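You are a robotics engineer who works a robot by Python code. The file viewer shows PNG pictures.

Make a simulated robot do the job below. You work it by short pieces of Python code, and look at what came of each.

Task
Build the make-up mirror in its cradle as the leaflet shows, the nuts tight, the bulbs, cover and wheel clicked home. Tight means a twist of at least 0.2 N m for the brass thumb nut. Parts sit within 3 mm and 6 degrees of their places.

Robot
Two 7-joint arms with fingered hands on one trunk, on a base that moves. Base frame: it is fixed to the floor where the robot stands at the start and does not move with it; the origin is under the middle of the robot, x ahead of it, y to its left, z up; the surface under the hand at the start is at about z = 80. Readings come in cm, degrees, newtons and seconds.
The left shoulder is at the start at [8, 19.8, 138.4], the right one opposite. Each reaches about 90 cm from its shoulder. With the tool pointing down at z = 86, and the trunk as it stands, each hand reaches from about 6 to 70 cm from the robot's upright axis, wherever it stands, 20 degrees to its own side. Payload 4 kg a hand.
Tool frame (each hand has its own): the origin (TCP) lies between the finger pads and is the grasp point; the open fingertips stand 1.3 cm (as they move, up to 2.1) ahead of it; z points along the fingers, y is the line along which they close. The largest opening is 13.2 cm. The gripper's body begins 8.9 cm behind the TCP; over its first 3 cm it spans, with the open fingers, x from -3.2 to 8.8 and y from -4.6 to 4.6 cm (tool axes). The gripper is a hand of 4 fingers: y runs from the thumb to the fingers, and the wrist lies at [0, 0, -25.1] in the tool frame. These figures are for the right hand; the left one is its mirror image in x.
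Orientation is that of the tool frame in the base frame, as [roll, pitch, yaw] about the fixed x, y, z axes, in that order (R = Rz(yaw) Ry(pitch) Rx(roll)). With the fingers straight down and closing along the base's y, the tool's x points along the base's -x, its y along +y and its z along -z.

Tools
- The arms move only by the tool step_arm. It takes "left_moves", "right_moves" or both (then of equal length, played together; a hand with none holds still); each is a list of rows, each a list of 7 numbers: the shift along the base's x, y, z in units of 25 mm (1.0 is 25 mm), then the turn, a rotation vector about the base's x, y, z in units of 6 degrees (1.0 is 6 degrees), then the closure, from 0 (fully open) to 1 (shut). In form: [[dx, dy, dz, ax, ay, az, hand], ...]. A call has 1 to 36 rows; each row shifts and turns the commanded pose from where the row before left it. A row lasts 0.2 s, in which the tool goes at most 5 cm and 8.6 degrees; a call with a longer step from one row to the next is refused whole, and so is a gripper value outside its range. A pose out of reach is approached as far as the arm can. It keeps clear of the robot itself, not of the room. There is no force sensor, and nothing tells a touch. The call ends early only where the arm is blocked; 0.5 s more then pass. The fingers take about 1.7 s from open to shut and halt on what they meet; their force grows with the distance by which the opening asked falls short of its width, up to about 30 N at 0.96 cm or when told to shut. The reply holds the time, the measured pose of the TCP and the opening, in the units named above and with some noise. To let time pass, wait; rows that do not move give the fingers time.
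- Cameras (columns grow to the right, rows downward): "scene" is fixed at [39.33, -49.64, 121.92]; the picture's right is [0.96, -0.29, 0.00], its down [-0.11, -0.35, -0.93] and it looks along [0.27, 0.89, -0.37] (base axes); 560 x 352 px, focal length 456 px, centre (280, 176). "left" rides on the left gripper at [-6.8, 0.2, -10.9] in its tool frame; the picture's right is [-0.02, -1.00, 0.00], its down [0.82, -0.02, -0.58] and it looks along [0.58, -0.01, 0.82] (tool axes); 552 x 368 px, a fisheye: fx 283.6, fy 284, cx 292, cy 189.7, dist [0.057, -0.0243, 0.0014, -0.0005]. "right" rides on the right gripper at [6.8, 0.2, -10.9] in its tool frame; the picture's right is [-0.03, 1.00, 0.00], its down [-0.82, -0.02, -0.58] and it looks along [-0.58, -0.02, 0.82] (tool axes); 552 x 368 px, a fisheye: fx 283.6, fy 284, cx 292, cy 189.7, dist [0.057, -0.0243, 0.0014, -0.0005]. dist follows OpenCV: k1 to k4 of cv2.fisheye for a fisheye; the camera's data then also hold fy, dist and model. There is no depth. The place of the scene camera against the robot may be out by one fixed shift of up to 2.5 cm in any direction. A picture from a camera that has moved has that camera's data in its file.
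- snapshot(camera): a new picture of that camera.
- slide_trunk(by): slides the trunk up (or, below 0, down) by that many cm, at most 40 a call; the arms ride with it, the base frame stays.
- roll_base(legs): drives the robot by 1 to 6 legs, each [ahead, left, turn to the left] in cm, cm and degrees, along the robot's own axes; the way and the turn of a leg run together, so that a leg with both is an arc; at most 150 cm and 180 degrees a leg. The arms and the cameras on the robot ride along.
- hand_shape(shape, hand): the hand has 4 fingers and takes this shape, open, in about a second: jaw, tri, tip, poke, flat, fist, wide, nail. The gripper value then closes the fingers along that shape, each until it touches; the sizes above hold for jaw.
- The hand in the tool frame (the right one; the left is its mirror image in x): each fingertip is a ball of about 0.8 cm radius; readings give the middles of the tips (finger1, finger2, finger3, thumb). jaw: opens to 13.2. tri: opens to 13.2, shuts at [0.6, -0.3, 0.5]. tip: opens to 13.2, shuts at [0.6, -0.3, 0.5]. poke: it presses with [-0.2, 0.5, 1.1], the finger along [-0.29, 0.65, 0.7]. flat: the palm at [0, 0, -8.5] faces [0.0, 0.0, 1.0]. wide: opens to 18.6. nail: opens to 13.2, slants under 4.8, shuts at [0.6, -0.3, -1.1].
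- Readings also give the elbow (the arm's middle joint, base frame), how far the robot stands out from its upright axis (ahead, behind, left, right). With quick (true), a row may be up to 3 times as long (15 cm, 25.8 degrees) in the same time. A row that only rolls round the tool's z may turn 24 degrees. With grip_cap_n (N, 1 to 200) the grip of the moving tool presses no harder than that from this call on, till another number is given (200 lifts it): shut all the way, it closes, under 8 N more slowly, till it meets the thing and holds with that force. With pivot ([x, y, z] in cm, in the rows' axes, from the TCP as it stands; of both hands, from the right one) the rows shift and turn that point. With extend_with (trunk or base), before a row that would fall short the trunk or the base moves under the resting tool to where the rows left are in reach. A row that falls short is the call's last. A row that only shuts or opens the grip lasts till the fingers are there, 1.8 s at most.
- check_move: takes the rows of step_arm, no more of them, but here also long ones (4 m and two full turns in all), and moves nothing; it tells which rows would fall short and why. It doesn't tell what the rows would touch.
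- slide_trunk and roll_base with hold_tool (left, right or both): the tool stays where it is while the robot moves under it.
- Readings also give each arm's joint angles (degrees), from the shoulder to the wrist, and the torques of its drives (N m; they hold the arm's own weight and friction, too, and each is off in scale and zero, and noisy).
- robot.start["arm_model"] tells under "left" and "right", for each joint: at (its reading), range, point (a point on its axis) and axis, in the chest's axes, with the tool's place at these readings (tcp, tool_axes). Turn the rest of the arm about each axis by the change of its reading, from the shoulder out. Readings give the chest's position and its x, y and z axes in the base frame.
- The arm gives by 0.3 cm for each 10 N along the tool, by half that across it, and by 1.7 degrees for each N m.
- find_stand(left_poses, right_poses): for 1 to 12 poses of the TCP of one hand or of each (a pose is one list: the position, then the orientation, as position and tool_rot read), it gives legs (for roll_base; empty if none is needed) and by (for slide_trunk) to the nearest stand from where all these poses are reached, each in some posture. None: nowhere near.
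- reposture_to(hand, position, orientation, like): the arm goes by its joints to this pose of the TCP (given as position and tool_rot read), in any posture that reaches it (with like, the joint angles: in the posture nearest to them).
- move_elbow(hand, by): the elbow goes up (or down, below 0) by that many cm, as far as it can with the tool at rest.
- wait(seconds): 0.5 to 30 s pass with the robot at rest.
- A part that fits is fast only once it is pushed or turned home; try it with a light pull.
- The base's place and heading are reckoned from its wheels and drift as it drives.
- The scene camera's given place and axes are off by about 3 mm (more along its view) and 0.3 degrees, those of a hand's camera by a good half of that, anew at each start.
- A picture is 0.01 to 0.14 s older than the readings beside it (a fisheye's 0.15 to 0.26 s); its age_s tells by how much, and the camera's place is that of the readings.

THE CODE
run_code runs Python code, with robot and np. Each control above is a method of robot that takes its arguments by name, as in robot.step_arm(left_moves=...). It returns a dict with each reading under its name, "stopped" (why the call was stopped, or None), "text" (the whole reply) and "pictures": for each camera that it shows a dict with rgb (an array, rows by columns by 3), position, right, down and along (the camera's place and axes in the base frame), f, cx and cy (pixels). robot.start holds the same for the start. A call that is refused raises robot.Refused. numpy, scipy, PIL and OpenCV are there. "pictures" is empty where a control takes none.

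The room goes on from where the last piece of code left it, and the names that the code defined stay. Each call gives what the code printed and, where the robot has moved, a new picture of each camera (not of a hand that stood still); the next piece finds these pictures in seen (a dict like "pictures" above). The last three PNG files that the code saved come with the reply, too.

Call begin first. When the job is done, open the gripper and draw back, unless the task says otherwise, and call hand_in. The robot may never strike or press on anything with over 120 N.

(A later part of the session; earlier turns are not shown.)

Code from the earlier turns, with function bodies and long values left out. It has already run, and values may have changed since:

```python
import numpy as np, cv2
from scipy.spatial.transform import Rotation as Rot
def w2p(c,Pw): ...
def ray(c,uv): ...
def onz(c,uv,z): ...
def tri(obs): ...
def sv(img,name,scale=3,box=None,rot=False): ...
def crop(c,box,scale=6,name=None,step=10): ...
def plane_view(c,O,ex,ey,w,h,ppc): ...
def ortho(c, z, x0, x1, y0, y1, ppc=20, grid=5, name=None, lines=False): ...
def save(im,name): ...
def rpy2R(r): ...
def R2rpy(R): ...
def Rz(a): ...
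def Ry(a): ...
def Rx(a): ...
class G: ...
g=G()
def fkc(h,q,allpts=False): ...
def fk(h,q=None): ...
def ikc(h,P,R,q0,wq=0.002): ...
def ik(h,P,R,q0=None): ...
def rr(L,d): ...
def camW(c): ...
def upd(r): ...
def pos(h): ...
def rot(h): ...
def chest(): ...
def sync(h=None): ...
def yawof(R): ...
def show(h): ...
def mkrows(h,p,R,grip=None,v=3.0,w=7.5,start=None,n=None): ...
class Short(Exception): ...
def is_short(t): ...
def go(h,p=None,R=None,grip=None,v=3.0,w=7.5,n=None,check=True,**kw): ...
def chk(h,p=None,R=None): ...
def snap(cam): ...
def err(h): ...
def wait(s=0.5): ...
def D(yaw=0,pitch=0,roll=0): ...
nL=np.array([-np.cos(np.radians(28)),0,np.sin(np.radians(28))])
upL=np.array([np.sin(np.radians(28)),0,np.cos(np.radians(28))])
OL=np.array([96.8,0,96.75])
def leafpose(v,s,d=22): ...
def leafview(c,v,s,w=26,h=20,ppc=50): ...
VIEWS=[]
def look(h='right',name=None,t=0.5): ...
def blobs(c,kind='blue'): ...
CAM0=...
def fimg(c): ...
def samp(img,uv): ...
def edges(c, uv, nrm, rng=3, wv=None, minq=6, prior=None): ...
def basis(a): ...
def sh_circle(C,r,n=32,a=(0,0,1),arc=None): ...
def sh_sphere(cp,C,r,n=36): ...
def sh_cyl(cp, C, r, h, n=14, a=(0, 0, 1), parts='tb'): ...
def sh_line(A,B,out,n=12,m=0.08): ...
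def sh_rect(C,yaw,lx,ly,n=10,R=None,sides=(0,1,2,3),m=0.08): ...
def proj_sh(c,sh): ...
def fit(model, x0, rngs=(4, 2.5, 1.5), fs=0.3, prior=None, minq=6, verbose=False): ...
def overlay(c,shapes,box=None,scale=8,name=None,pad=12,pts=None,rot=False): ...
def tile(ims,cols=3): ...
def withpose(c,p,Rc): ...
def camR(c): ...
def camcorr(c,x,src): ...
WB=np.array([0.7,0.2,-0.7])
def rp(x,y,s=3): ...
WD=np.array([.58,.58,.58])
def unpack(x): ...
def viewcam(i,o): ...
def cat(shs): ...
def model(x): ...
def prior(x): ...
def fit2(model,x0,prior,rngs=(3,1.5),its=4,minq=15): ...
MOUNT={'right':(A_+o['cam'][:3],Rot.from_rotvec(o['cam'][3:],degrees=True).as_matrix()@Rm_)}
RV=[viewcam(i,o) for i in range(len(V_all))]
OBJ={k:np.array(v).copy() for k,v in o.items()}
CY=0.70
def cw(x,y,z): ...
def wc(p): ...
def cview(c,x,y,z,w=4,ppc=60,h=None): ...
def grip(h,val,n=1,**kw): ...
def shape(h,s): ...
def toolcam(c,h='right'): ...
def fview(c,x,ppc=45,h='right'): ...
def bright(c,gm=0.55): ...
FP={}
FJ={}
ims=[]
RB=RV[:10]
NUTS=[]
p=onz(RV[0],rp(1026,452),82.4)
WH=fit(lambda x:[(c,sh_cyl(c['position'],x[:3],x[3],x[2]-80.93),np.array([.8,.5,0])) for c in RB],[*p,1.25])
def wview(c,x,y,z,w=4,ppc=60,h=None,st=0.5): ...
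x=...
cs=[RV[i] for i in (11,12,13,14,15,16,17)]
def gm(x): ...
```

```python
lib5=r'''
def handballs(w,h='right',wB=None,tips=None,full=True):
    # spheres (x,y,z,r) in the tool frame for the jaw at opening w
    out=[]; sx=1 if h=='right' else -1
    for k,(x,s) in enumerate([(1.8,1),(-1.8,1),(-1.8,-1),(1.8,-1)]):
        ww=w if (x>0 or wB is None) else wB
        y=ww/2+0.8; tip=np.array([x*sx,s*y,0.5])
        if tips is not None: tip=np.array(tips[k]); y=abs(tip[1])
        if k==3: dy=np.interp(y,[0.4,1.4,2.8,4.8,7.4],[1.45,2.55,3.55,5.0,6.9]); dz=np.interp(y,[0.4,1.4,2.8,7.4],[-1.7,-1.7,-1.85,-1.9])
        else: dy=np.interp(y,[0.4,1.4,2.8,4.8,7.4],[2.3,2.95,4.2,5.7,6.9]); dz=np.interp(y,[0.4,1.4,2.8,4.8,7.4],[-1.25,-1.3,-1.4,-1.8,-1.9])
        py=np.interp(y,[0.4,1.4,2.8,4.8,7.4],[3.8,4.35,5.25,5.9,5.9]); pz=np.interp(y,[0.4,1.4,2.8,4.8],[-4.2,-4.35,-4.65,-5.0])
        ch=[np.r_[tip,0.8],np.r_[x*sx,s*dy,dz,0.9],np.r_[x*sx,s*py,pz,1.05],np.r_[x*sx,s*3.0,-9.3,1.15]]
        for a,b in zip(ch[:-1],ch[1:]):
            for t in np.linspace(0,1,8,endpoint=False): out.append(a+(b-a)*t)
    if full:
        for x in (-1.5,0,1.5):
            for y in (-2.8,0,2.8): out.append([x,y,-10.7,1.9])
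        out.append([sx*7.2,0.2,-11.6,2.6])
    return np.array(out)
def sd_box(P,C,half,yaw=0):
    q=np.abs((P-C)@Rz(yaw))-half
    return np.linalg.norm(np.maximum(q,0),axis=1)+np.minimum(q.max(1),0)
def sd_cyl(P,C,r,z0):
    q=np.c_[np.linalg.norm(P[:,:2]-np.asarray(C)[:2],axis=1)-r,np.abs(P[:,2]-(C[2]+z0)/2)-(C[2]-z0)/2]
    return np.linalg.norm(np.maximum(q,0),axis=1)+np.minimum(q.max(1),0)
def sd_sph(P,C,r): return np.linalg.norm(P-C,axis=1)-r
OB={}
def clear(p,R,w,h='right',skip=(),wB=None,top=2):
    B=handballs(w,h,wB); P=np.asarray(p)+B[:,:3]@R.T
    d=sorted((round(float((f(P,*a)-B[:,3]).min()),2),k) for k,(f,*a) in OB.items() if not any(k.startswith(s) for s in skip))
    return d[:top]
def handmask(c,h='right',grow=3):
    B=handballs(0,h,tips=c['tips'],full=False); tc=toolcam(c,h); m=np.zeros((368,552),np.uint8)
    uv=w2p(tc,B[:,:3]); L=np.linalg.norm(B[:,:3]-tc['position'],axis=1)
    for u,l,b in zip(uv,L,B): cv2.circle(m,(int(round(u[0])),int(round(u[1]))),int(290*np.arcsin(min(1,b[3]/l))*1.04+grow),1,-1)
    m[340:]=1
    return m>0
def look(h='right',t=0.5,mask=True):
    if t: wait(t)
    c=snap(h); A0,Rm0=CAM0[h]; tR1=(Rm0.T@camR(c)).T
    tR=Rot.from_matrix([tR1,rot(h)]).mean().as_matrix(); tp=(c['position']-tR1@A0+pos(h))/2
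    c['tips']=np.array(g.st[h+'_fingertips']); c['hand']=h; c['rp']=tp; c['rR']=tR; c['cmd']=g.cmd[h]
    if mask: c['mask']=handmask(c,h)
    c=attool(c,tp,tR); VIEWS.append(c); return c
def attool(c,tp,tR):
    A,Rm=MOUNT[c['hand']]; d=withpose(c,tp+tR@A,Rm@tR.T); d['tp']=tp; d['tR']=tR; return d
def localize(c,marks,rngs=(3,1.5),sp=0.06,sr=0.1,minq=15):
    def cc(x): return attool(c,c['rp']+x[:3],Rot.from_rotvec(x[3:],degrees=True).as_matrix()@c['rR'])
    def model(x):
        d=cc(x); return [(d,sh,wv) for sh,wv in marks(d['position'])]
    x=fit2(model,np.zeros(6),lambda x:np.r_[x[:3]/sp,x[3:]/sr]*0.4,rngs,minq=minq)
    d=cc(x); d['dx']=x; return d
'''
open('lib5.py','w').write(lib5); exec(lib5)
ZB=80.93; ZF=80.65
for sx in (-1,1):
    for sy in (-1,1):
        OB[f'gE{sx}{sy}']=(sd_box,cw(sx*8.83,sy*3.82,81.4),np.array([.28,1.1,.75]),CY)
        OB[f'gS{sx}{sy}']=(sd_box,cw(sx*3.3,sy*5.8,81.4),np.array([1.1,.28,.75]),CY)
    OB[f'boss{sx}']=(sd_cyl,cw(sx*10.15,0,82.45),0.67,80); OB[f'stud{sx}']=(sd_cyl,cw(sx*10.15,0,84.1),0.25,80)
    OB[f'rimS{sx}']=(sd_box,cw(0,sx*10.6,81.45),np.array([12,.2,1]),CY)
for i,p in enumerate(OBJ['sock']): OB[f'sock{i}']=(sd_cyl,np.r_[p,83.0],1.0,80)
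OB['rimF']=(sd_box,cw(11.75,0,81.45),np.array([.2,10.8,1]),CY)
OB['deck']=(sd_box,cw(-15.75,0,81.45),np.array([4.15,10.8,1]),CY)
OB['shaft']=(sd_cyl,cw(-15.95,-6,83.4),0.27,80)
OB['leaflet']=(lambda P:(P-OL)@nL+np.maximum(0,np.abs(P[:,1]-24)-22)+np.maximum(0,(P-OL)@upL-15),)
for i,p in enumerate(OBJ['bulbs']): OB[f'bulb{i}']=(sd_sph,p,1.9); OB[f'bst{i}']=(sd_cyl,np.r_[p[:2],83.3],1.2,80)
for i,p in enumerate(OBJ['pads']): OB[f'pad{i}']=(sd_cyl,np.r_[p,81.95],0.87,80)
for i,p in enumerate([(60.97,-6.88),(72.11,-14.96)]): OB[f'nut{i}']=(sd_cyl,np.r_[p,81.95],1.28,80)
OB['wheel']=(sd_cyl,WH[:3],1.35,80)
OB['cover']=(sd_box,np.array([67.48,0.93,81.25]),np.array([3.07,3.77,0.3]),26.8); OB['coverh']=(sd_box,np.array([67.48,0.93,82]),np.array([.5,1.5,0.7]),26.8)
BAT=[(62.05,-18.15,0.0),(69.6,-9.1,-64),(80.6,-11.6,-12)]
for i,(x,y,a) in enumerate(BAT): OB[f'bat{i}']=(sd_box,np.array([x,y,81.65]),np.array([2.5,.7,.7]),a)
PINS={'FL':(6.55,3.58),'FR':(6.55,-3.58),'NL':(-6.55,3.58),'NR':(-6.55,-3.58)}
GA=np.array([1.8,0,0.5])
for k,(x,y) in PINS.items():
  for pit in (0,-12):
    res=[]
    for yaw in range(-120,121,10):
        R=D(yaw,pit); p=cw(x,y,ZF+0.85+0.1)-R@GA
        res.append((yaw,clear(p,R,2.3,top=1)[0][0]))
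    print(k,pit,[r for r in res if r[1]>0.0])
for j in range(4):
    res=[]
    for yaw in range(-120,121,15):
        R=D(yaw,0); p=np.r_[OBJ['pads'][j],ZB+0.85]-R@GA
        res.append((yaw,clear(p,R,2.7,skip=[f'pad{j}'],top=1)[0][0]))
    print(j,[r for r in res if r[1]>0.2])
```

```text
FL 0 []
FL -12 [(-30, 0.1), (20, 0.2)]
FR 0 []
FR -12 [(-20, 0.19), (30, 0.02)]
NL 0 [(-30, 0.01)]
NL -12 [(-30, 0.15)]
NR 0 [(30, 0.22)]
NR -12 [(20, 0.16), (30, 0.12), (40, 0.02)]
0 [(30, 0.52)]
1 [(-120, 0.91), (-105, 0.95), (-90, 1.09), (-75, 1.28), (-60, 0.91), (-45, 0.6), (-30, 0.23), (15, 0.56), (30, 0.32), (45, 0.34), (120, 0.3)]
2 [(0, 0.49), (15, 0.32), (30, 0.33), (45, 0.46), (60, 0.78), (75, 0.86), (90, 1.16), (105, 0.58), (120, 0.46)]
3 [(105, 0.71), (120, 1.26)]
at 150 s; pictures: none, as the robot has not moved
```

```python
for pit in (-18,):
  for k,(x,y) in PINS.items():
    res=[]
    for yaw in range(-100,231,5):
        R=D(yaw,pit); p=cw(x,y,ZF+0.85+0.2)-R@GA
        res.append((yaw,clear(p,R,2.2,top=1)[0][0]))
    print(k,pit,[r for r in res if r[1]>0.15])
  for j in range(4):
    res=[]
    for yaw in range(-135,181,15):
        R=D(yaw,pit); p=np.r_[OBJ['pads'][j],ZB+0.85]-R@GA
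        res.append((yaw,clear(p,R,2.7,skip=[f'pad{j}'],top=1)[0][0]))
    print(j,[r for r in res if r[1]>0.2])
```

```text
FL -18 [(20, 0.23), (155, 0.16)]
FR -18 [(-20, 0.31), (30, 0.16), (35, 0.16)]
NL -18 [(160, 0.31), (210, 0.16), (215, 0.16)]
NR -18 [(-25, 0.16), (200, 0.23)]
0 [(-30, 0.37), (-15, 0.22), (15, 0.61), (30, 0.93), (45, 0.3)]
1 [(-135, 0.6), (-120, 0.85), (-105, 1.31), (-90, 1.4), (-75, 1.27), (-60, 1.35), (-45, 1.39), (-30, 1.01), (-15, 0.78), (0, 0.75), (15, 0.39), (30, 0.28), (45, 0.53), (60, 0.73), (120, 0.74), (135, 0.31), (180, 0.52)]
2 [(-135, 0.6), (-75, 0.41), (-60, 0.34), (-15, 0.25), (0, 0.69), (15, 0.35), (30, 0.28), (45, 0.47), (60, 0.91), (75, 1.48), (90, 1.56), (105, 1.09), (120, 1.2), (135, 1.67), (150, 1.39), (165, 0.71), (180, 0.22)]
3 [(-135, 0.22), (-75, 0.58), (-60, 0.54), (-45, 0.54), (-30, 0.56), (-15, 0.67), (0, 0.54), (15, 0.54), (30, 0.54), (45, 0.28), (105, 0.66), (120, 1.21), (135, 1.79), (150, 1.72), (165, 1.68), (180, 1.9)]
at 150 s; pictures: none, as the robot has not moved
```

```python
imgs=[FP[0.4],FP[0.6],FP[0.7],FP[0.8],FP[0.9],FJ[0.4],FJ[0.7],FJ[0.9]]
ws=[7.92,5.28,3.96,2.64,1.32,7.92,3.96,1.32]
def tiparc(cp,t,r,s):
    P,T,O=sh_sphere(cp,t,r,36); d=np.array([0,-s*0.85,0.5]); v=(t-cp)/np.linalg.norm(t-cp); d=d-v*(d@v); d/=np.linalg.norm(d)
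    k=np.argsort(-(O@d))[:15]; k=np.sort(k); return k
KS={}
def model(x):
    out=[]
    for i,(c,w) in enumerate(zip(imgs,ws)):
        A,Rm=MOUNT['right']; tc=withpose(c,A+x[:3],Rm); shs=[]
        for k,(xx,s) in enumerate([(1.8,1),(-1.8,1),(-1.8,-1),(1.8,-1)]):
            t=np.array([xx,s*(w/2+0.8),0.5])
            if (i,k) not in KS: KS[i,k]=tiparc(A,t,0.8,s)
            shs.append(tuple(a[KS[i,k]] for a in sh_sphere(tc['position'],t,x[3],36)))
        out.append((tc,cat(shs),WD))
    return out
x=fit(model,[0,0,0,0.8],minq=25); print(x,g.q,g.sd)
def gv(w): return float(np.clip(1-w/13.2,0,1))
shape('right','tip'); grip('right',gv(2.8))
R=D(-45,-18); pp=np.r_[OBJ['pads'][1],ZB+0.87]
go('right',[68,-3,92],D(-20,-10)); show('right')
go('right',pp+[0,0,3]-R@GA,R); c=look(); show('right')
def padfit(c,p0,z=81.95):
    return fit(lambda x:[(c,sh_cyl(c['position'],[x[0],x[1],z],0.87,1.02),WB)],p0,minq=12)
x=padfit(c,pp[:2]); print(x,g.q,'tips mid',c['tp']+c['tR']@GA)
overlay(c,[sh_cyl(c['position'],[*x,81.95],0.87,1.02)],(200,50,380,190),6,'a.png')
```

```text
[-0.05  0.01  0.22  0.8 ] (443, 0.38, 0.71) [0.01 0.   0.01 0.  ]
right t 155.9 pos [67.72 -2.99 92.2 ] rv [ -1.53  -9.93 -19.73] w 2.83 q [7.8, -18.0, 35.6, 93.1, 134.0, 125.5, 56.8] chest z 140.43
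right t 157.9 pos [ 64.73 -12.26  86.3 ] rv [ -7.17 -17.13 -44.43] w 2.83 q [18.5, -19.2, 23.7, 96.1, 140.7, 101.5, 83.9] chest z 140.43
[ 63.81 -11.09] (28, 0.36, 0.96) tips mid [ 63.65 -11.09  85.26]
at 158 s; pictures: scene, right, a.png
```

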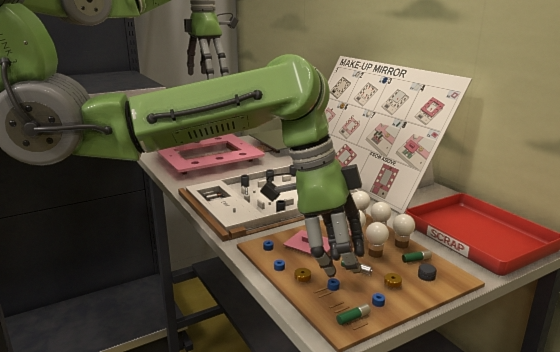

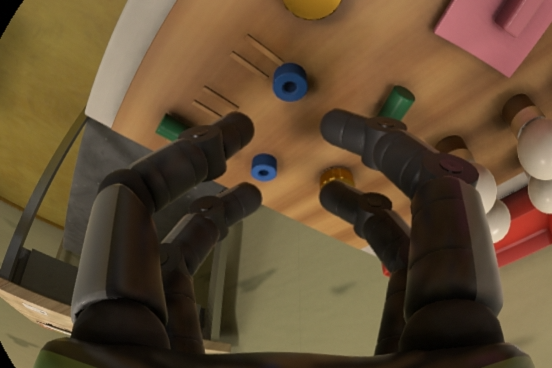

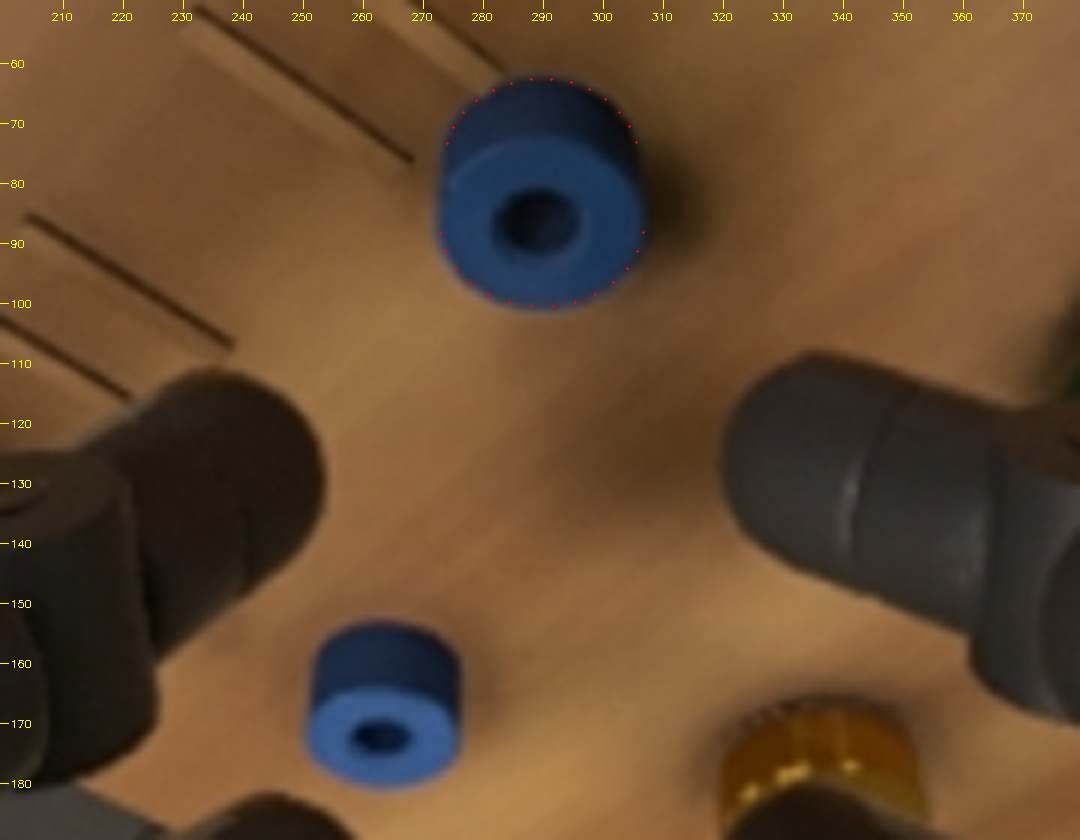

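```python
c0=c
imgs=[FP[0],FP[0.4],FP[0.6],FP[0.7],FP[0.8],FP[0.9],FJ[0.4],FJ[0.7],FJ[0.9]]; KS={}
ty=np.array([c['tips'][:,1] for c in imgs])
def model(x):
    out=[]; Y=x[4:].reshape(-1,4)
    for i,c in enumerate(imgs):
        A,Rm=MOUNT['right']; tc=withpose(c,A+x[:3],Rm); shs=[]
        for k,(xx,s) in enumerate([(1.8,1),(-1.8,1),(-1.8,-1),(1.8,-1)]):
            t=np.array([xx,Y[i,k],0.5])
            if (i,k) not in KS: KS[i,k]=tiparc(A,t,0.8,s)
            shs.append(tuple(a[KS[i,k]] for a in sh_sphere(tc['position'],t,x[3],36)))
        out.append((tc,cat(shs),WD))
    return out
x=fit2(model,np.r_[0,0,0,0.8,ty.ravel()],lambda x:(x[4:]-ty.ravel())/0.05*0.4,rngs=(4,2,1.5),minq=20); print(x[:4],g.q,g.sd[:4]); print(x[4:].reshape(-1,4)-ty)
print(np.mean([c['tips'] for c in imgs],0), np.mean([c['tips'] for c in VIEWS if c['hand']=='right'],0))
for i in range(3):
    wait(1); print(pos('right'),err('right'))
```

```text
[-0.08 -0.    0.26  0.77] (516, 0.17, 0.91) [0.01 0.01 0.01 0.  ]
[[-0.12 -0.09 -0.01  0.1 ]
 [-0.07 -0.05  0.03  0.15]
 [-0.07  0.02 -0.1   0.01]
 [-0.01 -0.05  0.02  0.07]
 [-0.01 -0.03 -0.03  0.04]
 [ 0.05  0.09  0.03  0.02]
 [-0.16 -0.1   0.06  0.07]
 [ 0.03  0.01 -0.   -0.03]
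 [ 0.04  0.02  0.03  0.02]]
[[ 1.79  3.42  0.52]
 [-1.84  3.4   0.5 ]
 [-1.8  -3.41  0.48]
 [ 1.82 -3.45  0.53]] [[ 1.84  7.17  0.46]
 [-1.82  7.12  0.48]
 [-1.78 -7.14  0.46]
 [ 1.78 -7.13  0.49]]
[ 64.73 -12.25  86.3 ] (array([-0.09, -0.02,  0.47]), array([-0.14, -0.  ,  0.17]))
[ 64.73 -12.25  86.3 ] (array([-0.09, -0.02,  0.47]), array([-0.14, -0.  ,  0.17]))
[ 64.73 -12.25  86.3 ] (array([-0.09, -0.02,  0.47]), array([-0.14, -0.  ,  0.17]))
at 161 s; pictures: scene
```

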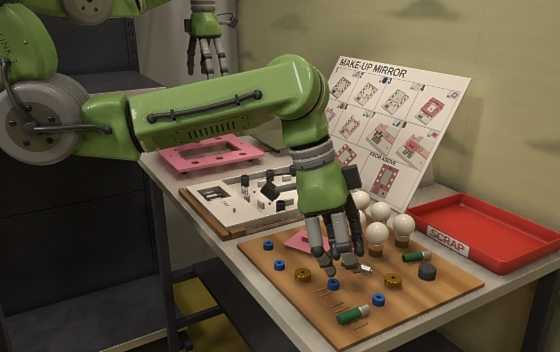

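```python
def nudge(h,d=(0,0,0),rv=(0,0,0),about=None,**kw):
    p,R=g.cmd[h]; dR=Rot.from_rotvec(rv,degrees=True).as_matrix()
    if about is not None: a=p+R@np.asarray(about); p=a+dR@(p-a)
    return go(h,p+np.asarray(d,float),dR@R,check=False,**kw)
def tipfit(c,h='right',ks=(0,3),r=0.77,dz=-0.26):
    tc=toolcam(c,h); tc['mask']=None; out=[]
    for k in ks:
        t0=c['tips'][k]+[0.08,0,dz]; s=np.sign(t0[1]); K=tiparc(tc['position'],t0,r,s)
        x=fit(lambda x:[(tc,tuple(a[K] for a in sh_sphere(tc['position'],[t0[0]*0+np.sign(t0[0])*1.8+0.08,x[0],x[1]],r,36)),None)],t0[1:],minq=8,rngs=(3,1.5)); out.append(x)
    return np.array(out)
R=D(-20,-18)
go('right',pp+[0,0,1.2]-R@GA,R); c=look()
for it in range(2):
    x=padfit(c,pp[:2]); tm=c['tp']+c['tR']@GA; d=np.r_[x-tm[:2],82.3-tm[2]]; print(x,tm,d); nudge('right',d); c=look()
log=[]
for i in range(11):
    x=fit(lambda x:[(c,sh_cyl(c['position'],[pp[0],pp[1]+x[0],81.95+x[1]],0.87,1.02),WB)],[0,0],minq=12)
    tm=c['tp']+c['tR']@GA; cz=(g.cmd['right'][0]+g.cmd['right'][1]@GA)[2]
    print('cmd %.2f read %.2f vis %.2f'%(cz,tm[2],tm[2]-x[1]),tipfit(c).ravel(),g.st['right_joint torques'][1:4])
    if tm[2]-x[1]<81.3 or i==10: break
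    nudge('right',[0,0,-0.1]); c=look()
```

```text
[ 63.84 -11.13] [ 63.64 -11.19  83.15] [ 0.2   0.06 -0.85]
[ 63.72 -11.09] [ 63.84 -11.14  82.23] [-0.12  0.05  0.07]
cmd 82.22 read 82.42 vis 82.28 [ 2.12  0.27 -2.17  0.26] [6.25, 7.13, 7.59]
cmd 82.12 read 82.37 vis 82.20 [ 2.13  0.28 -2.17  0.26] [5.7, 7.03, 7.05]
cmd 82.02 read 82.25 vis 82.19 [ 2.13  0.27 -2.17  0.26] [6.33, 6.83, 7.1]
cmd 81.92 read 82.10 vis 82.04 [ 2.12  0.27 -2.18  0.25] [5.63, 6.41, 7.42]
cmd 81.82 read 82.02 vis 81.82 [ 2.12  0.27 -2.17  0.25] [6.18, 6.83, 7.13]
cmd 81.72 read 81.80 vis 81.79 [ 2.12  0.27 -2.18  0.25] [4.88, 6.75, 7.37]
cmd 81.62 read 81.75 vis 81.77 [ 2.15  0.25 -2.18  0.24] [5.06, 6.26, 7.57]
cmd 81.52 read 81.80 vis 81.71 [ 2.11  0.25 -2.19  0.24] [4.92, 5.29, 5.9]
cmd 81.42 read 81.79 vis 81.72 [ 2.14  0.22 -2.17  0.24] [4.91, 5.66, 5.26]
cmd 81.32 read 81.80 vis 81.80 [ 2.11  0.28 -2.15  0.3 ] [4.69, 4.14, 4.54]
cmd 81.22 read 81.78 vis 81.76 [ 2.14  0.25 -2.15  0.3 ] [2.93, 3.29, 3.95]
at 175 s; pictures: scene, right
```

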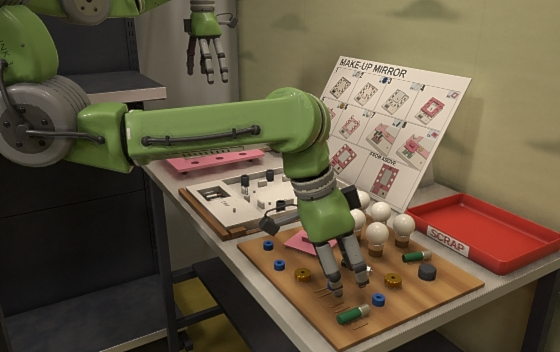

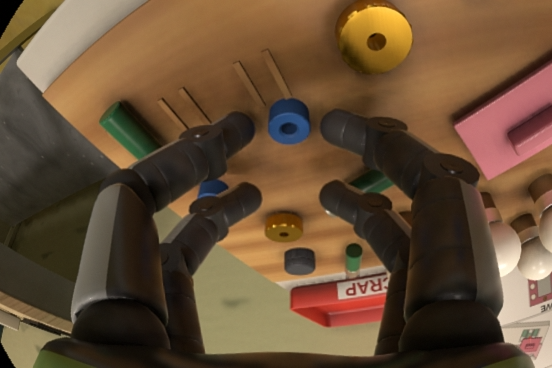

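```python
nudge('right',[0,0,0.5]); c=look()
x=padfit(c,pp[:2]); tm=c['tp']+c['tR']@GA; print(x,tm)
d=np.r_[(x+pp[:2])/2-tm[:2],81.85-tm[2]]; print(d); nudge('right',d); c=look(); print(padfit(c,pp[:2]),c['tp']+c['tR']@GA)
grip('right',1.0,grip_cap_n=7); wait(0.7); c1=look(); print(g.st['right_grip_width'],g.st['right_fingertips'])
nudge('right',[0,0,2.0],v=0.7); c2=look(); print(g.st['right_grip_width'],g.st['right_fingertips'])
save(tile([crop(bright(k,0.7),(220,80,360,170),5) for k in (c,c1,c2)],2),'a.png')
```

```text
[ 63.78 -11.07] [ 63.78 -11.14  81.88]
[-0.03  0.04 -0.03]
[ 63.79 -11.07] [ 63.68 -11.07  81.85]
0.83 [[1.81, 1.47, 0.48], [-1.8, 0.76, 0.48], [-1.82, -0.59, 0.54], [1.78, -1.47, 0.51]]
0.83 [[1.81, 1.47, 0.48], [-1.8, 0.76, 0.48], [-1.82, -0.59, 0.54], [1.78, -1.47, 0.51]]
at 181 s; pictures: scene, right, a.png
```

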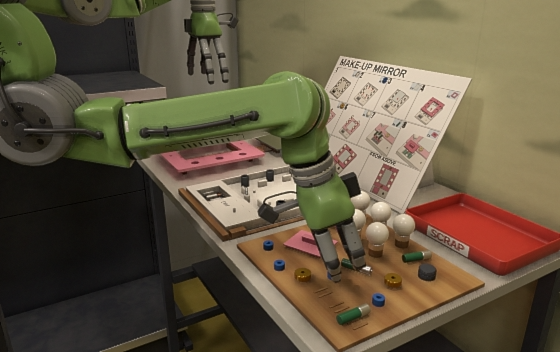

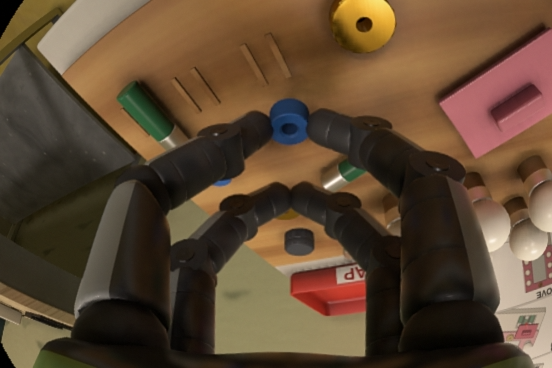

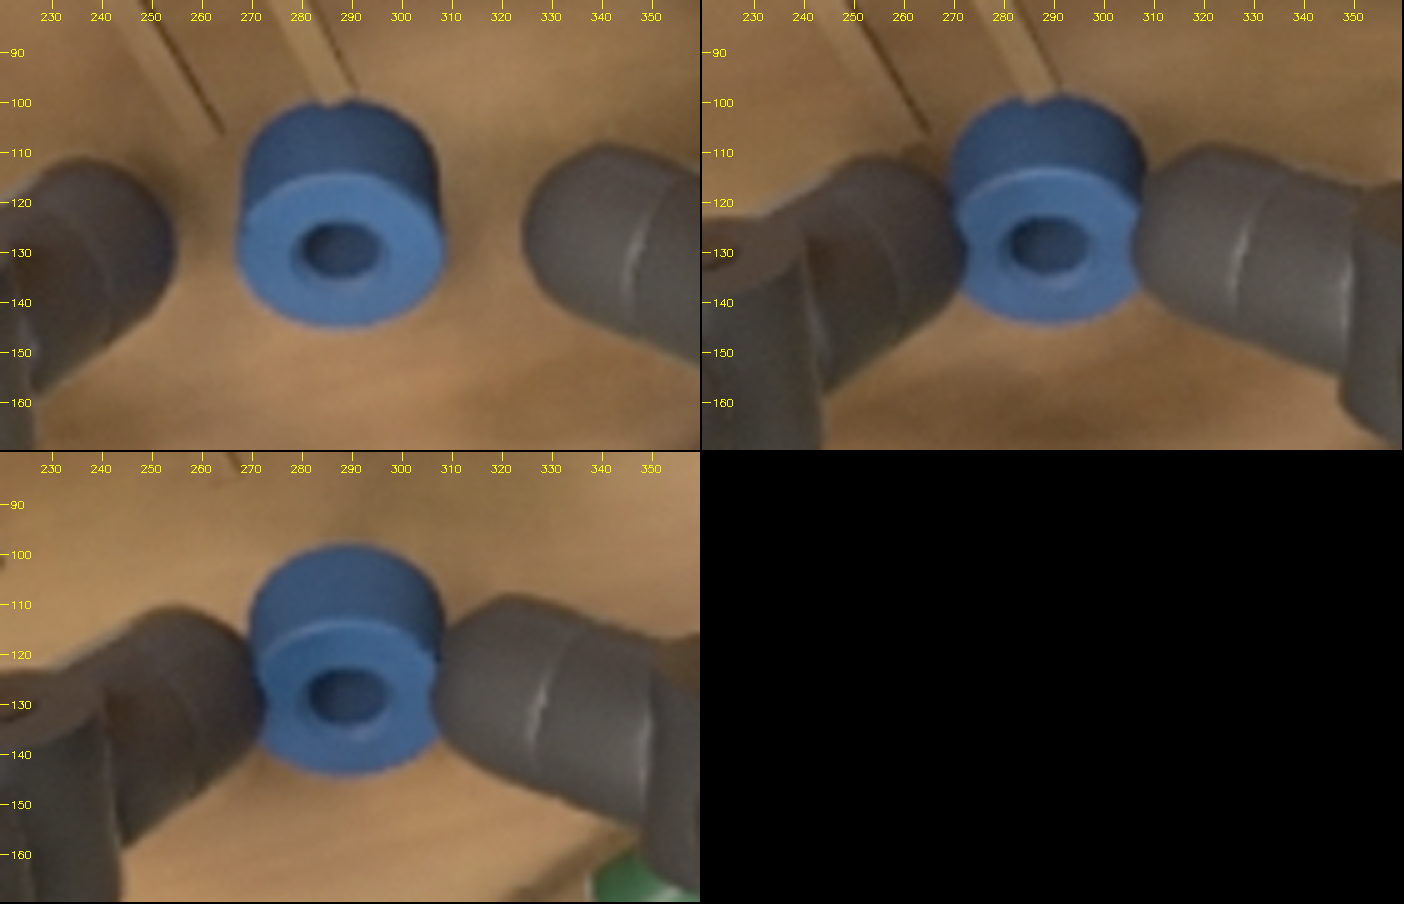

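```python
def axis_of(a0,t):
    x,y,a=basis(a0); v=a+np.tan(np.radians(t[0]))*x+np.tan(np.radians(t[1]))*y; return v/np.linalg.norm(v)
def heldpad(c,C0,a0,show_=False):
    tc=toolcam(c); tc['mask']=handmask(c,grow=0); cp=tc['position']; vd=(C0-cp)/np.linalg.norm(C0-cp)
    def model(x):
        a=axis_of(a0,x[3:]); return [(tc,sh_cyl(cp,x[:3],0.87,1.02,20,a),WB)]
    x=fit(model,np.r_[C0,0,0],prior=lambda x:np.r_[(x[:3]-C0)@vd/0.02,x[3:]/1.5]*0.3,minq=10,rngs=(3,1.5))
    return x[:3],axis_of(a0,x[3:]),x[3:]
x=padfit(c1,pp[:2]); C0=c1['tR'].T@(np.r_[x,81.95]-c1['tp']); a0=c1['tR'].T@[0,0,1]; print(C0)
C0=np.array([1.8,0,0.5])+a0*0.12+(C0-GA-a0*((C0-GA)@a0)); print(C0)
HP=heldpad(c2,C0,a0); print(HP,g.q)
def marks_cradle(cp):
    return [(cat([sh_cyl(cp,[*p,83.0],0.99,2.35,14) for p in OBJ['sock']]),WD)]
def lift(h,z,**kw):
    p,R=g.cmd[h]; return go(h,[p[0],p[1],z],R,**kw)
lift('right',91.5)
R=D(-20,-18); tgt=cw(6.55,-3.56,81.95+1.3)
go('right',np.r_[(tgt-R@HP[0])[:2],91.5],R); show('right')
go('right',tgt+[0,0,1.5]-R@HP[0],R); c=look(); show('right')
cl=localize(c,marks_cradle); print(cl['dx'],g.q,g.sd)
HP=heldpad(c,HP[0],a0); print(HP,g.q)
print('pad top in cradle frame',wc(cl['tp']+cl['tR']@HP[0]))
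overlay(cl,[marks_cradle(cl['position'])[0][0],cat([sh_circle(cw(6.55,s*3.56,z),0.28,12) for s in (-1,1) for z in (81.2,80.65)])],(100,0,500,240),4,'a.png')
```

```text
[1.77 0.06 0.32]
[1.79 0.06 0.38]
(array([1.85, 0.09, 0.16]), array([-0.3 ,  0.  , -0.95]), array([ 0.83, -0.37])) (37, 0.05, 0.97)
right t 185.6 pos [84.41 19.52 91.59] rv [ -3.37 -17.98 -19.86] w 0.8 q [-22.9, 21.3, 16.8, 61.8, 134.9, 104.3, 98.9] chest z 140.59
right t 187.2 pos [84.27 19.55 85.47] rv [ -3.27 -18.   -19.85] w 0.78 q [-23.1, 24.5, 9.5, 55.6, 140.4, 91.0, 107.1] chest z 140.59
[ 0.04 -0.08  0.03 -0.06 -0.01 -0.04] (52, 0.12, 0.9) [0.01 0.01 0.01 0.08 0.09 0.05]
(array([1.78, 0.07, 0.29]), array([-0.32, -0.01, -0.95]), array([-0.24,  0.55])) (36, 0.04, 0.97)
pad top in cradle frame [ 6.59 -3.72 84.69]
at 187 s; pictures: scene, right, a.png
```

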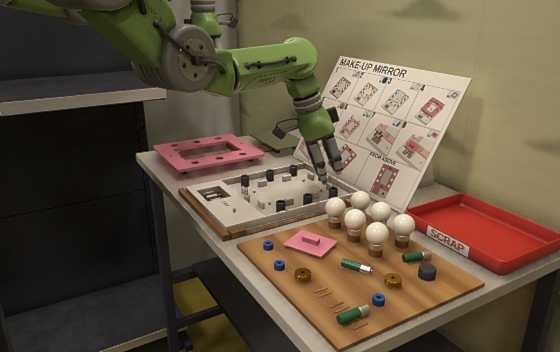

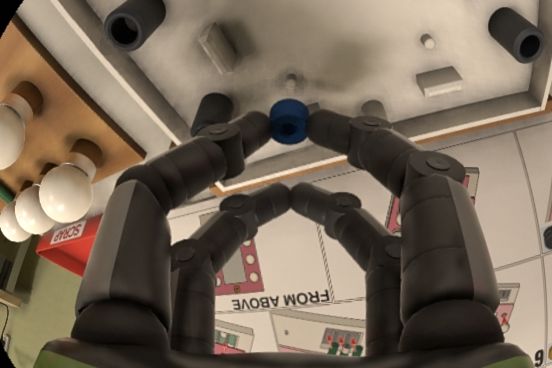

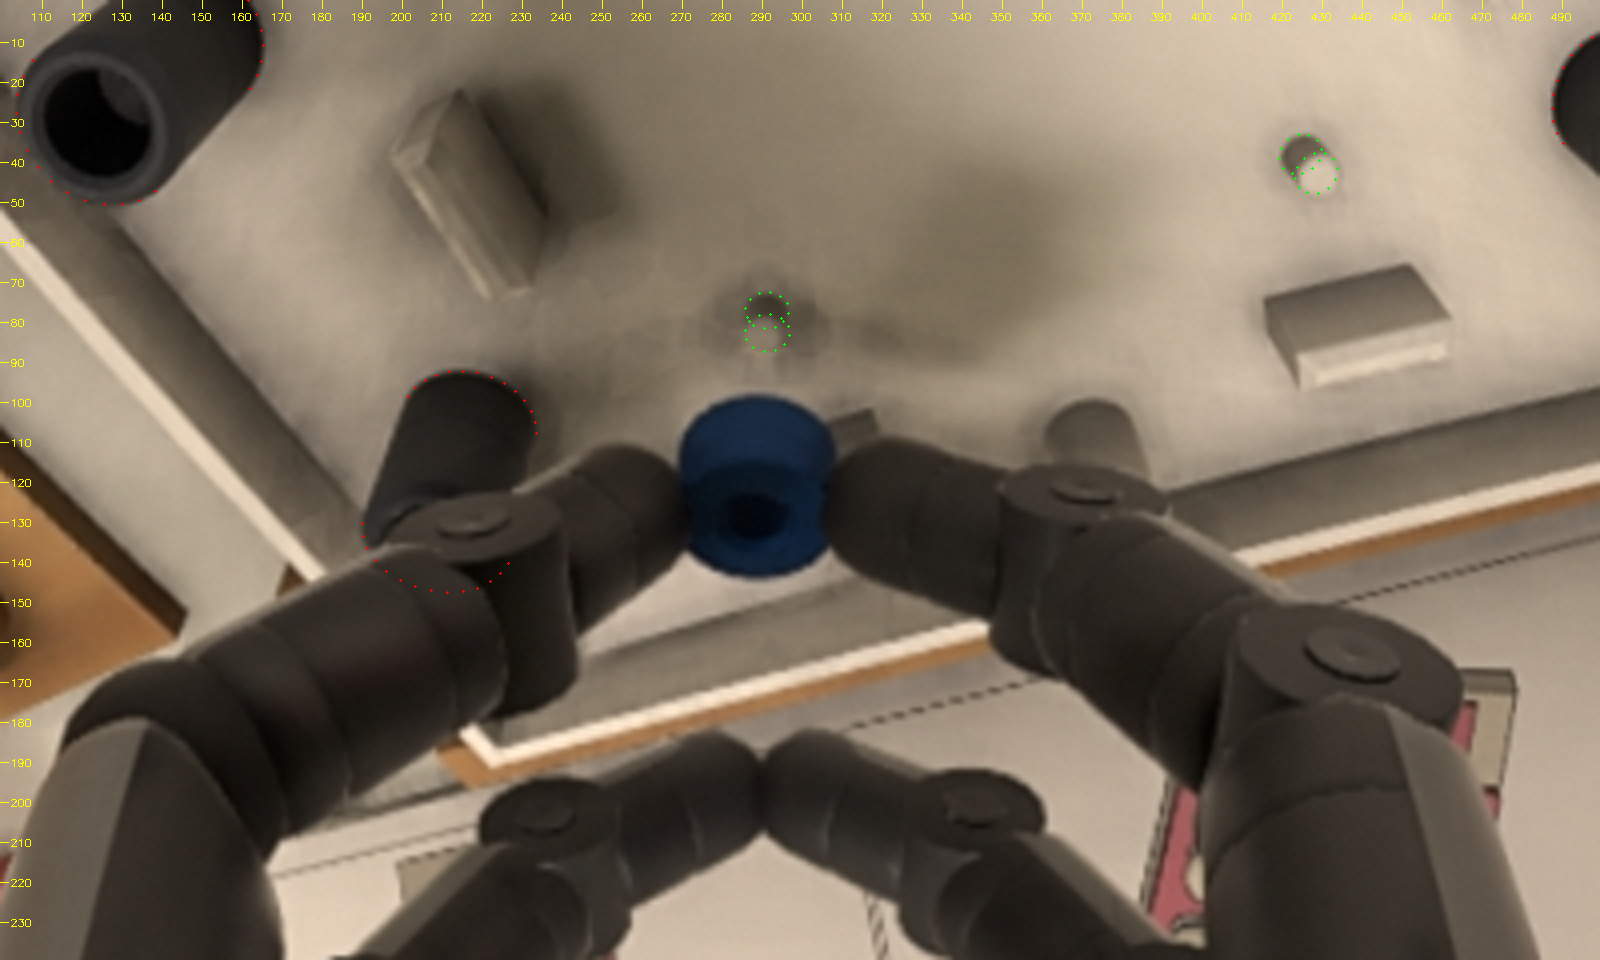

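```python
def heldpad(c,C0,a0):
    tc=toolcam(c); tc['mask']=handmask(c,grow=0); cp=tc['position']; vd=(C0-cp)/np.linalg.norm(C0-cp)
    def model(x):
        a=axis_of(a0,x[3:]); return [(tc,sh_cyl(cp,x[:3],0.88,1.02,20,a),WB)]
    x=fit2(model,np.r_[C0,0,0],lambda x:np.r_[(x[:3]-C0)@vd/0.01,x[3:]/3]*0.3,minq=10,rngs=(4,1.5))
    return x[:3],axis_of(a0,x[3:]),x[3:]
def servo(h,pt,target,marks,tol=0.03,n=4,tolz=0.08,verbose=True):
    for it in range(n+1):
        c=look(h); cl=localize(c,marks); P=cl['tp']+cl['tR']@pt; d=np.asarray(target)-P
        if verbose: print('  servo err',d,g.q,'dx',cl['dx'][:3])
        if (np.linalg.norm(d[:2])<tol and abs(d[2])<tolz) or it==n: break
        nudge(h,d,v=1.0)
    return cl,d
C0=np.array([1.78,0.06,0.35]); HP=heldpad(c,C0,a0); print(HP,g.q)
pin=cw(6.55,-3.56,0)
cl,d=servo('right',HP[0],pin+[0,0,82.6],marks_cradle)
ims=[crop(bright(cl,0.7),(220,70,360,170),4)]
for dz in (0.25,0.2,0.25):
    nudge('right',[0,0,-dz]); c=look(); cl=localize(c,marks_cradle); H=heldpad(c,HP[0],a0)
    print(wc(cl['tp']+cl['tR']@H[0]),H[0],H[2],err('right')[0],g.st['right_joint torques'][1:4])
    ims.append(crop(bright(cl,0.7),(220,70,360,170),4))
save(tile(ims,2),'a.png')
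```

```text
(array([1.76, 0.06, 0.34]), array([-0.32, -0.02, -0.95]), array([-0.68,  1.07])) (33, 0.09, 1.0)
  servo err [-0.08  0.18 -2.06] (53, 0.13, 0.91) dx [ 0.04 -0.08  0.04]
  servo err [-0.1   0.12 -0.06] (46, 0.07, 1.0) dx [-0.01 -0.08  0.09]
  servo err [0.01 0.03 0.04] (44, 0.07, 0.98) dx [ 0.02 -0.08 -0.09]
[ 6.57 -3.56 82.33] [1.76 0.06 0.35] [0.58 0.64] [ 0.04 -0.13  0.06] [14.96, 9.86, 7.48]
[ 6.47 -3.54 82.16] [1.76 0.09 0.34] [1.82 0.95] [-0.13 -0.11  0.04] [15.0, 9.92, 6.83]
[ 6.52 -3.54 81.93] [1.75 0.09 0.34] [1.26 0.41] [ 0.02 -0.13  0.2 ] [14.41, 9.23, 6.77]
at 193 s; pictures: scene, right, a.png
```

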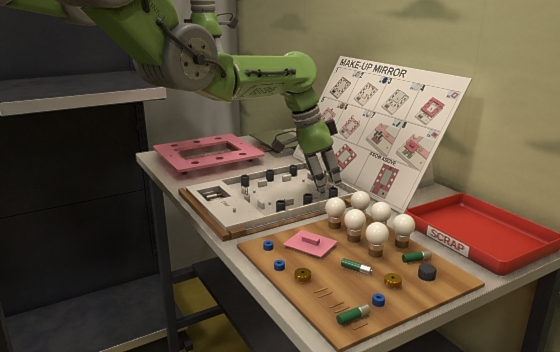

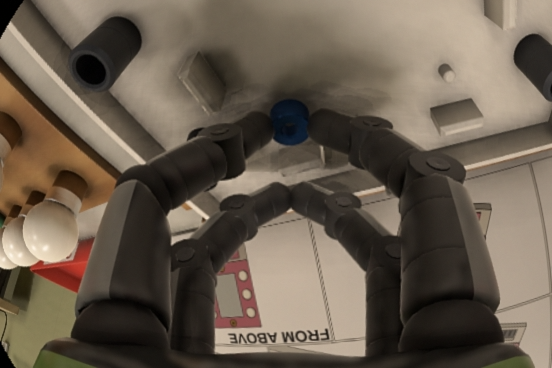

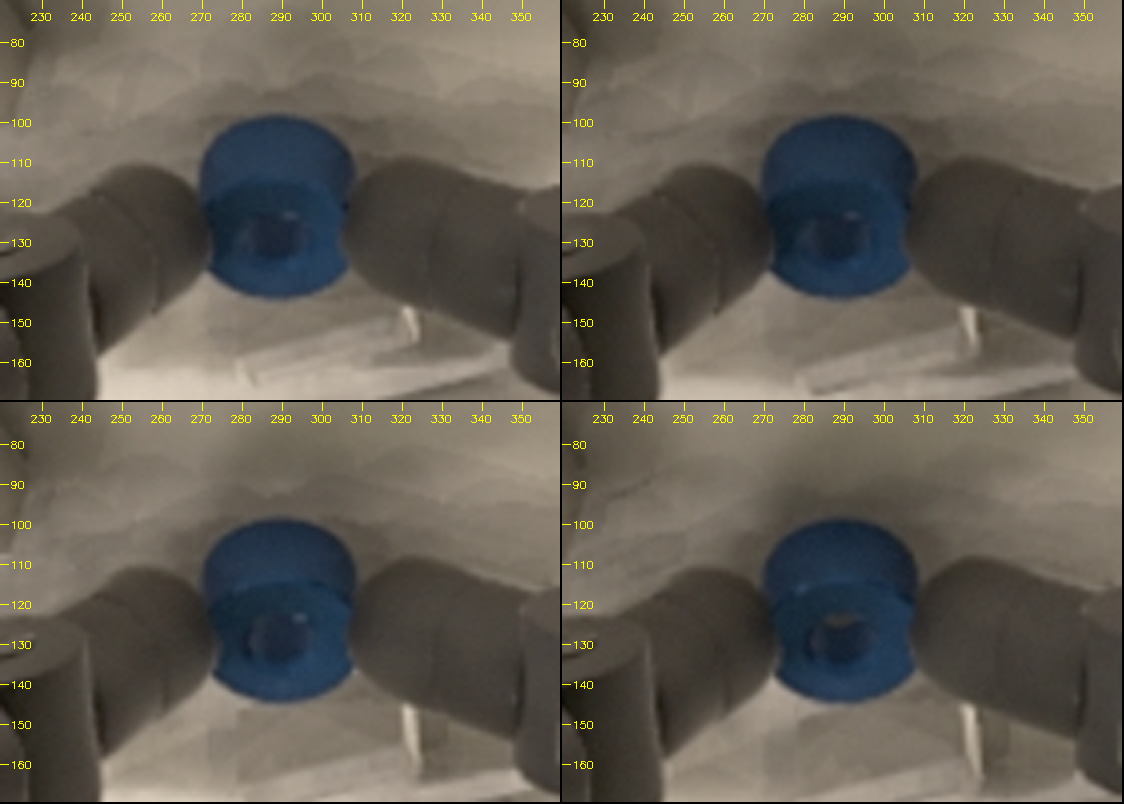

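```python
nudge('right',[0,0,-0.15]); 
grip('right',gv(2.2)); c=look(); ims=[crop(bright(c,0.7),(220,70,360,170),4)]; print(g.st['right_grip_width'])
nudge('right',[0,0,3],v=0.8); c=look(); cl=localize(c,marks_cradle)
x=fit(lambda x:[(cl,sh_cyl(cl['position'],[x[0],x[1],81.67],0.88,1.02),WB)],pin[:2],minq=10); print(wc(x),g.q)
ims.append(overlay(cl,[sh_cyl(cl['position'],[*x,81.67],0.88,1.02)],(220,40,360,140),4))
save(tile(ims,2),'a.png')
```

```text
2.09
[ 6.59 -3.57] (26, 0.08, 1.0)
at 198 s; pictures: scene, right, a.png
```

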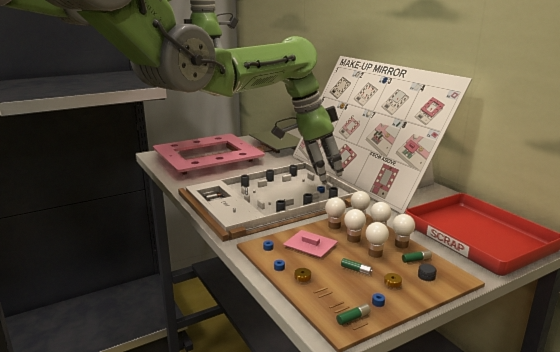

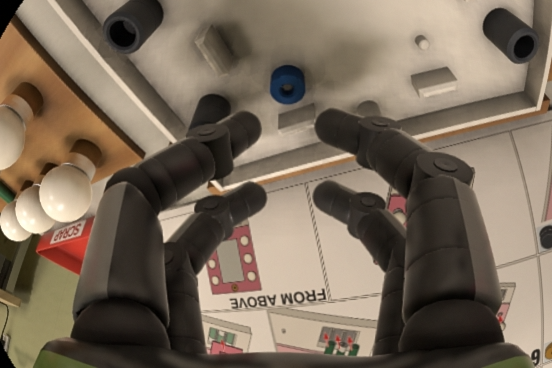

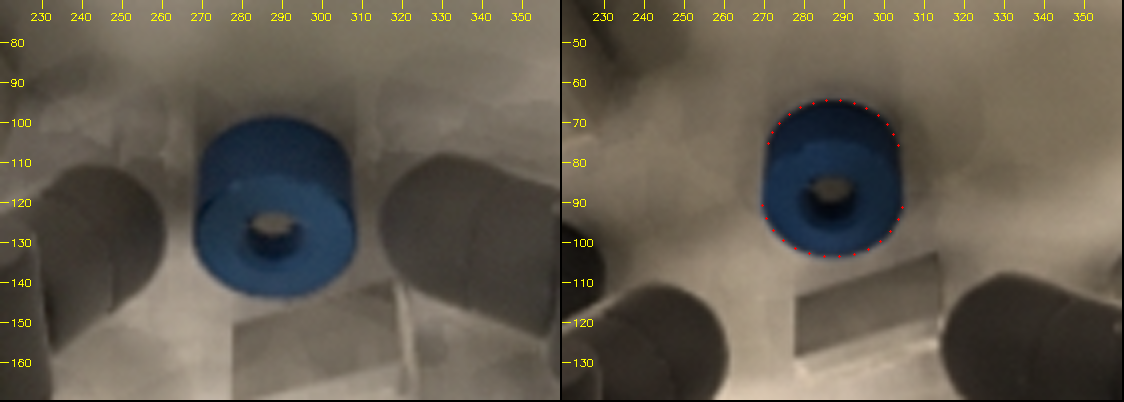

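```python
from scipy.spatial.transform import Slerp
def curw(h): return max(13.2*(1-g.grip[h]), g.st[h+'_grip_width'] if g.grip[h]>0.99 else 0, g.heldw.get(h,0))
g.heldw={}
def sgo(h,p=None,R=None,skip=(),margin=0.1,**kw):
    p0,R0=g.cmd[h]; p=p0 if p is None else np.asarray(p,float); R=R0 if R is None else R
    sl=Slerp([0,1],Rot.from_matrix([R0,R])); n=int(max(np.linalg.norm(p-p0)/0.7,Rot.from_matrix(R@R0.T).magnitude()*57/4))+2
    for t in np.linspace(0,1,n)[1:]:
        cl=clear(p0+(p-p0)*t,sl(t).as_matrix(),curw(h),h,skip,top=1)
        if cl[0][0]<margin: raise Short(f'clearance {cl} at t={t:.2f}')
    return go(h,p,R,**kw)
def curyaw(h):
    x=g.cmd[h][1][:,1]; y=np.degrees(np.arctan2(-x[0],x[1]))
    q=g.st[h+'_joint angles']
    if h=='right' and q[6]<-20 and y<-60: y+=360
    if h=='right' and q[6]>60 and y>120: y-=360
    return y
def transit(h,p,yaw,pit,z=91.5,roll=0,skip=()):
    # up, across (turning the allowed way round), ends above p at height z
    if g.cmd[h][0][2]<z-0.2: lift(h,z,v=2)
    y0=curyaw(h); p0=g.cmd[h][0]; p1=np.r_[np.asarray(p)[:2],z]
    n=int(abs(yaw-y0)//120)+1
    for i in range(1,n+1): sgo(h,p0+(p1-p0)*i/n,D(y0+(yaw-y0)*i/n,pit,roll),skip=skip,margin=0.5)
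def pickpad(j,yaw,pit=-18):
    h='right'; R=D(yaw,pit); pp=np.r_[OBJ['pads'][j],81.85]
    if abs(g.grip[h]-gv(2.7))>0.01: lift(h,max(g.cmd[h][0][2],88)); grip(h,gv(2.7))
    transit(h,pp-R@GA,yaw,pit); sgo(h,pp+[0,0,1.5]-R@GA,R,skip=[f'pad{j}'])
    for zt in (82.3,81.85,81.85,81.85):
        c=look(); x=padfit(c,pp[:2]); tm=c['tp']+c['tR']@GA; d=np.r_[(x+pp[:2])/2-tm[:2],zt-tm[2]]; print('  pick',x-pp[:2],d,g.q)
        assert np.linalg.norm(x-pp[:2])<0.4
        if np.linalg.norm(d[:2])<0.07 and abs(d[2])<0.06: break
        nudge(h,d,v=0.8)
    grip(h,1.0,grip_cap_n=7); wait(0.7); c1=look(); g.heldw[h]=1.5
    a0=c1['tR'].T@[0,0,1]; dz=81.95-(c1['tp']+c1['tR']@GA)[2]; dz=(dz+0.12)/2
    nudge(h,[0,0,2.0],v=0.7); c2=look(); OB.pop(f'pad{j}')
    HP=heldpad(c2,GA+a0*dz,a0); HP=heldpad(c2,HP[0]+(GA+a0*dz-HP[0])@a0*(HP[0]-MOUNT[h][0])/((HP[0]-MOUNT[h][0])@a0),a0)
    print('held',HP,g.q,g.st['right_fingertips']); g.ims=[crop(bright(c2,0.7),(220,70,360,170),3)]
    assert g.q[0]>20 and g.q[2]>0.8 and np.abs(HP[2]).max()<6
    return HP[0],a0
def placepad(k,yaw,C,a0,pit=-18):
    h='right'; R=D(yaw,pit); pin=cw(*PINS[k],0)
    transit(h,pin-R@C,yaw,pit); sgo(h,pin+[0,0,83.6]-R@C,R); c=look(); C=heldpad(c,C,a0)[0]
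    cl,d=servo(h,C,pin+[0,0,82.6],marks_cradle); assert np.linalg.norm(d[:2])<0.06
    for dz in (0.3,0.25,0.25):
        nudge(h,[0,0,-dz]); c=look(); cl=localize(c,marks_cradle); H=heldpad(c,C,a0); P=cl['tp']+cl['tR']@H[0]
        print('  down',wc(P),H[0]-C,H[2],err(h)[0],g.st['right_joint torques'][1:4])
        assert np.linalg.norm(H[0]-C)<0.12
    g.ims.append(crop(bright(cl,0.7),(220,70,360,170),3))
    assert P[2]<82.0
    grip(h,gv(2.2)); g.heldw[h]=0; wait(0.5)
    nudge(h,[0,0,3],v=0.8); c=look(); cl=localize(c,marks_cradle)
    x=fit(lambda x:[(cl,sh_cyl(cl['position'],[x[0],x[1],81.67],0.88,1.02),WB)],pin[:2],minq=10); print('placed',wc(x),g.q)
    g.ims.append(overlay(cl,[sh_cyl(cl['position'],[*x,81.67],0.88,1.02)],(220,40,360,140),3)); save(tile(g.ims,3),'a.png')
    OB['ppad'+k]=(sd_cyl,pin+[0,0,81.67],0.87,80)
PINS={'FL':(6.56,3.56),'FR':(6.56,-3.56),'NL':(-6.56,3.56),'NR':(-6.56,-3.56)}
OB.pop('pad1'); OB['ppadFR']=(sd_cyl,cw(6.56,-3.56,81.67),0.87,80)
C,a0=pickpad(0,25); show('right')
placepad('FL',21,C,a0); show('right')
```

```text
pick [ 0.04 -0.06] [-0.07  0.14 -1.18] (28, 0.29, 0.93)
  pick [ 0.07 -0.04] [ 0.1  -0.03 -0.49] (28, 0.38, 0.54)
  pick [ 0.07 -0.05] [-0.   -0.01 -0.09] (28, 0.36, 0.54)
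  pick [ 0.03 -0.12] [-0.01  0.04  0.05] (28, 0.3, 0.64)
held (array([1.65, 0.1 , 0.4 ]), array([-0.28, -0.  , -0.96]), array([1.65, 0.05])) (34, 0.12, 1.0) [[1.81, 1.52, 0.46], [-1.73, 0.72, 0.43], [-1.84, -0.63, 0.53], [1.77, -1.35, 0.58]]
right t 211.9 pos [ 68.66 -16.68  84.79] rv [  3.95 -17.91  24.69] w 0.67 q [36.5, -5.0, 25.1, 76.9, 162.0, 106.9, -5.2] chest z 140.03
numpy/_core/fromnumeric.py:3860: RuntimeWarning: Mean of empty slice.
  return _methods._mean(a, axis=axis, dtype=dtype,
numpy/_core/_methods.py:144: RuntimeWarning: invalid value encountered in scalar divide
  ret = ret.dtype.type(ret / rcount)
code19:56: RuntimeWarning: Mean of empty slice.
  g.sd=np.sqrt(np.diag(np.linalg.inv(H)))*0.4; g.q=(len(r),round(float(np.median(np.abs(r))),2),round(float((np.abs(r)<0.6).mean()),2))
  servo err [ 0.04  0.22 -1.1 ] (57, 0.17, 0.96) dx [ 0.06 -0.1   0.01]
  servo err [-0.04  0.02 -0.02] (50, 0.14, 0.88) dx [-0.04 -0.05  0.01]
  servo err [-0.02 -0.03 -0.02] (52, 0.17, 0.83) dx [-0.04 -0.05  0.  ]
  servo err [ 0.06  0.   -0.03] (53, 0.2, 0.81) dx [ 0.   -0.11 -0.06]
  servo err [-0.04 -0.01  0.02] (49, 0.15, 0.84) dx [ 0.03 -0.04  0.03]
  down [ 6.65  3.57 82.26] [0. 0. 0.] [0. 0.] [ 0.03 -0.09  0.03] [15.51, 9.89, 7.05]
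  down [ 6.63  3.54 82.05] [0. 0. 0.] [0. 0.] [-0.05 -0.07  0.27] [15.56, 8.93, 7.39]
  down [ 6.62  3.67 81.95] [0. 0. 0.] [0. 0.] [ 0.05 -0.08  0.32] [14.25, 8.42, 5.95]
<string>:72: RuntimeWarning: Mean of empty slice.
placed [6.56 3.56] (0, nan, nan)
right t 230.3 pos [84.1  27.96 85.81] rv [  3.31 -17.59  20.55] w 2.07 q [-26.0, 27.0, 9.6, 52.8, 154.1, 84.8, 70.3] chest z 139.97
at 230 s; pictures: scene, right, a.png
```

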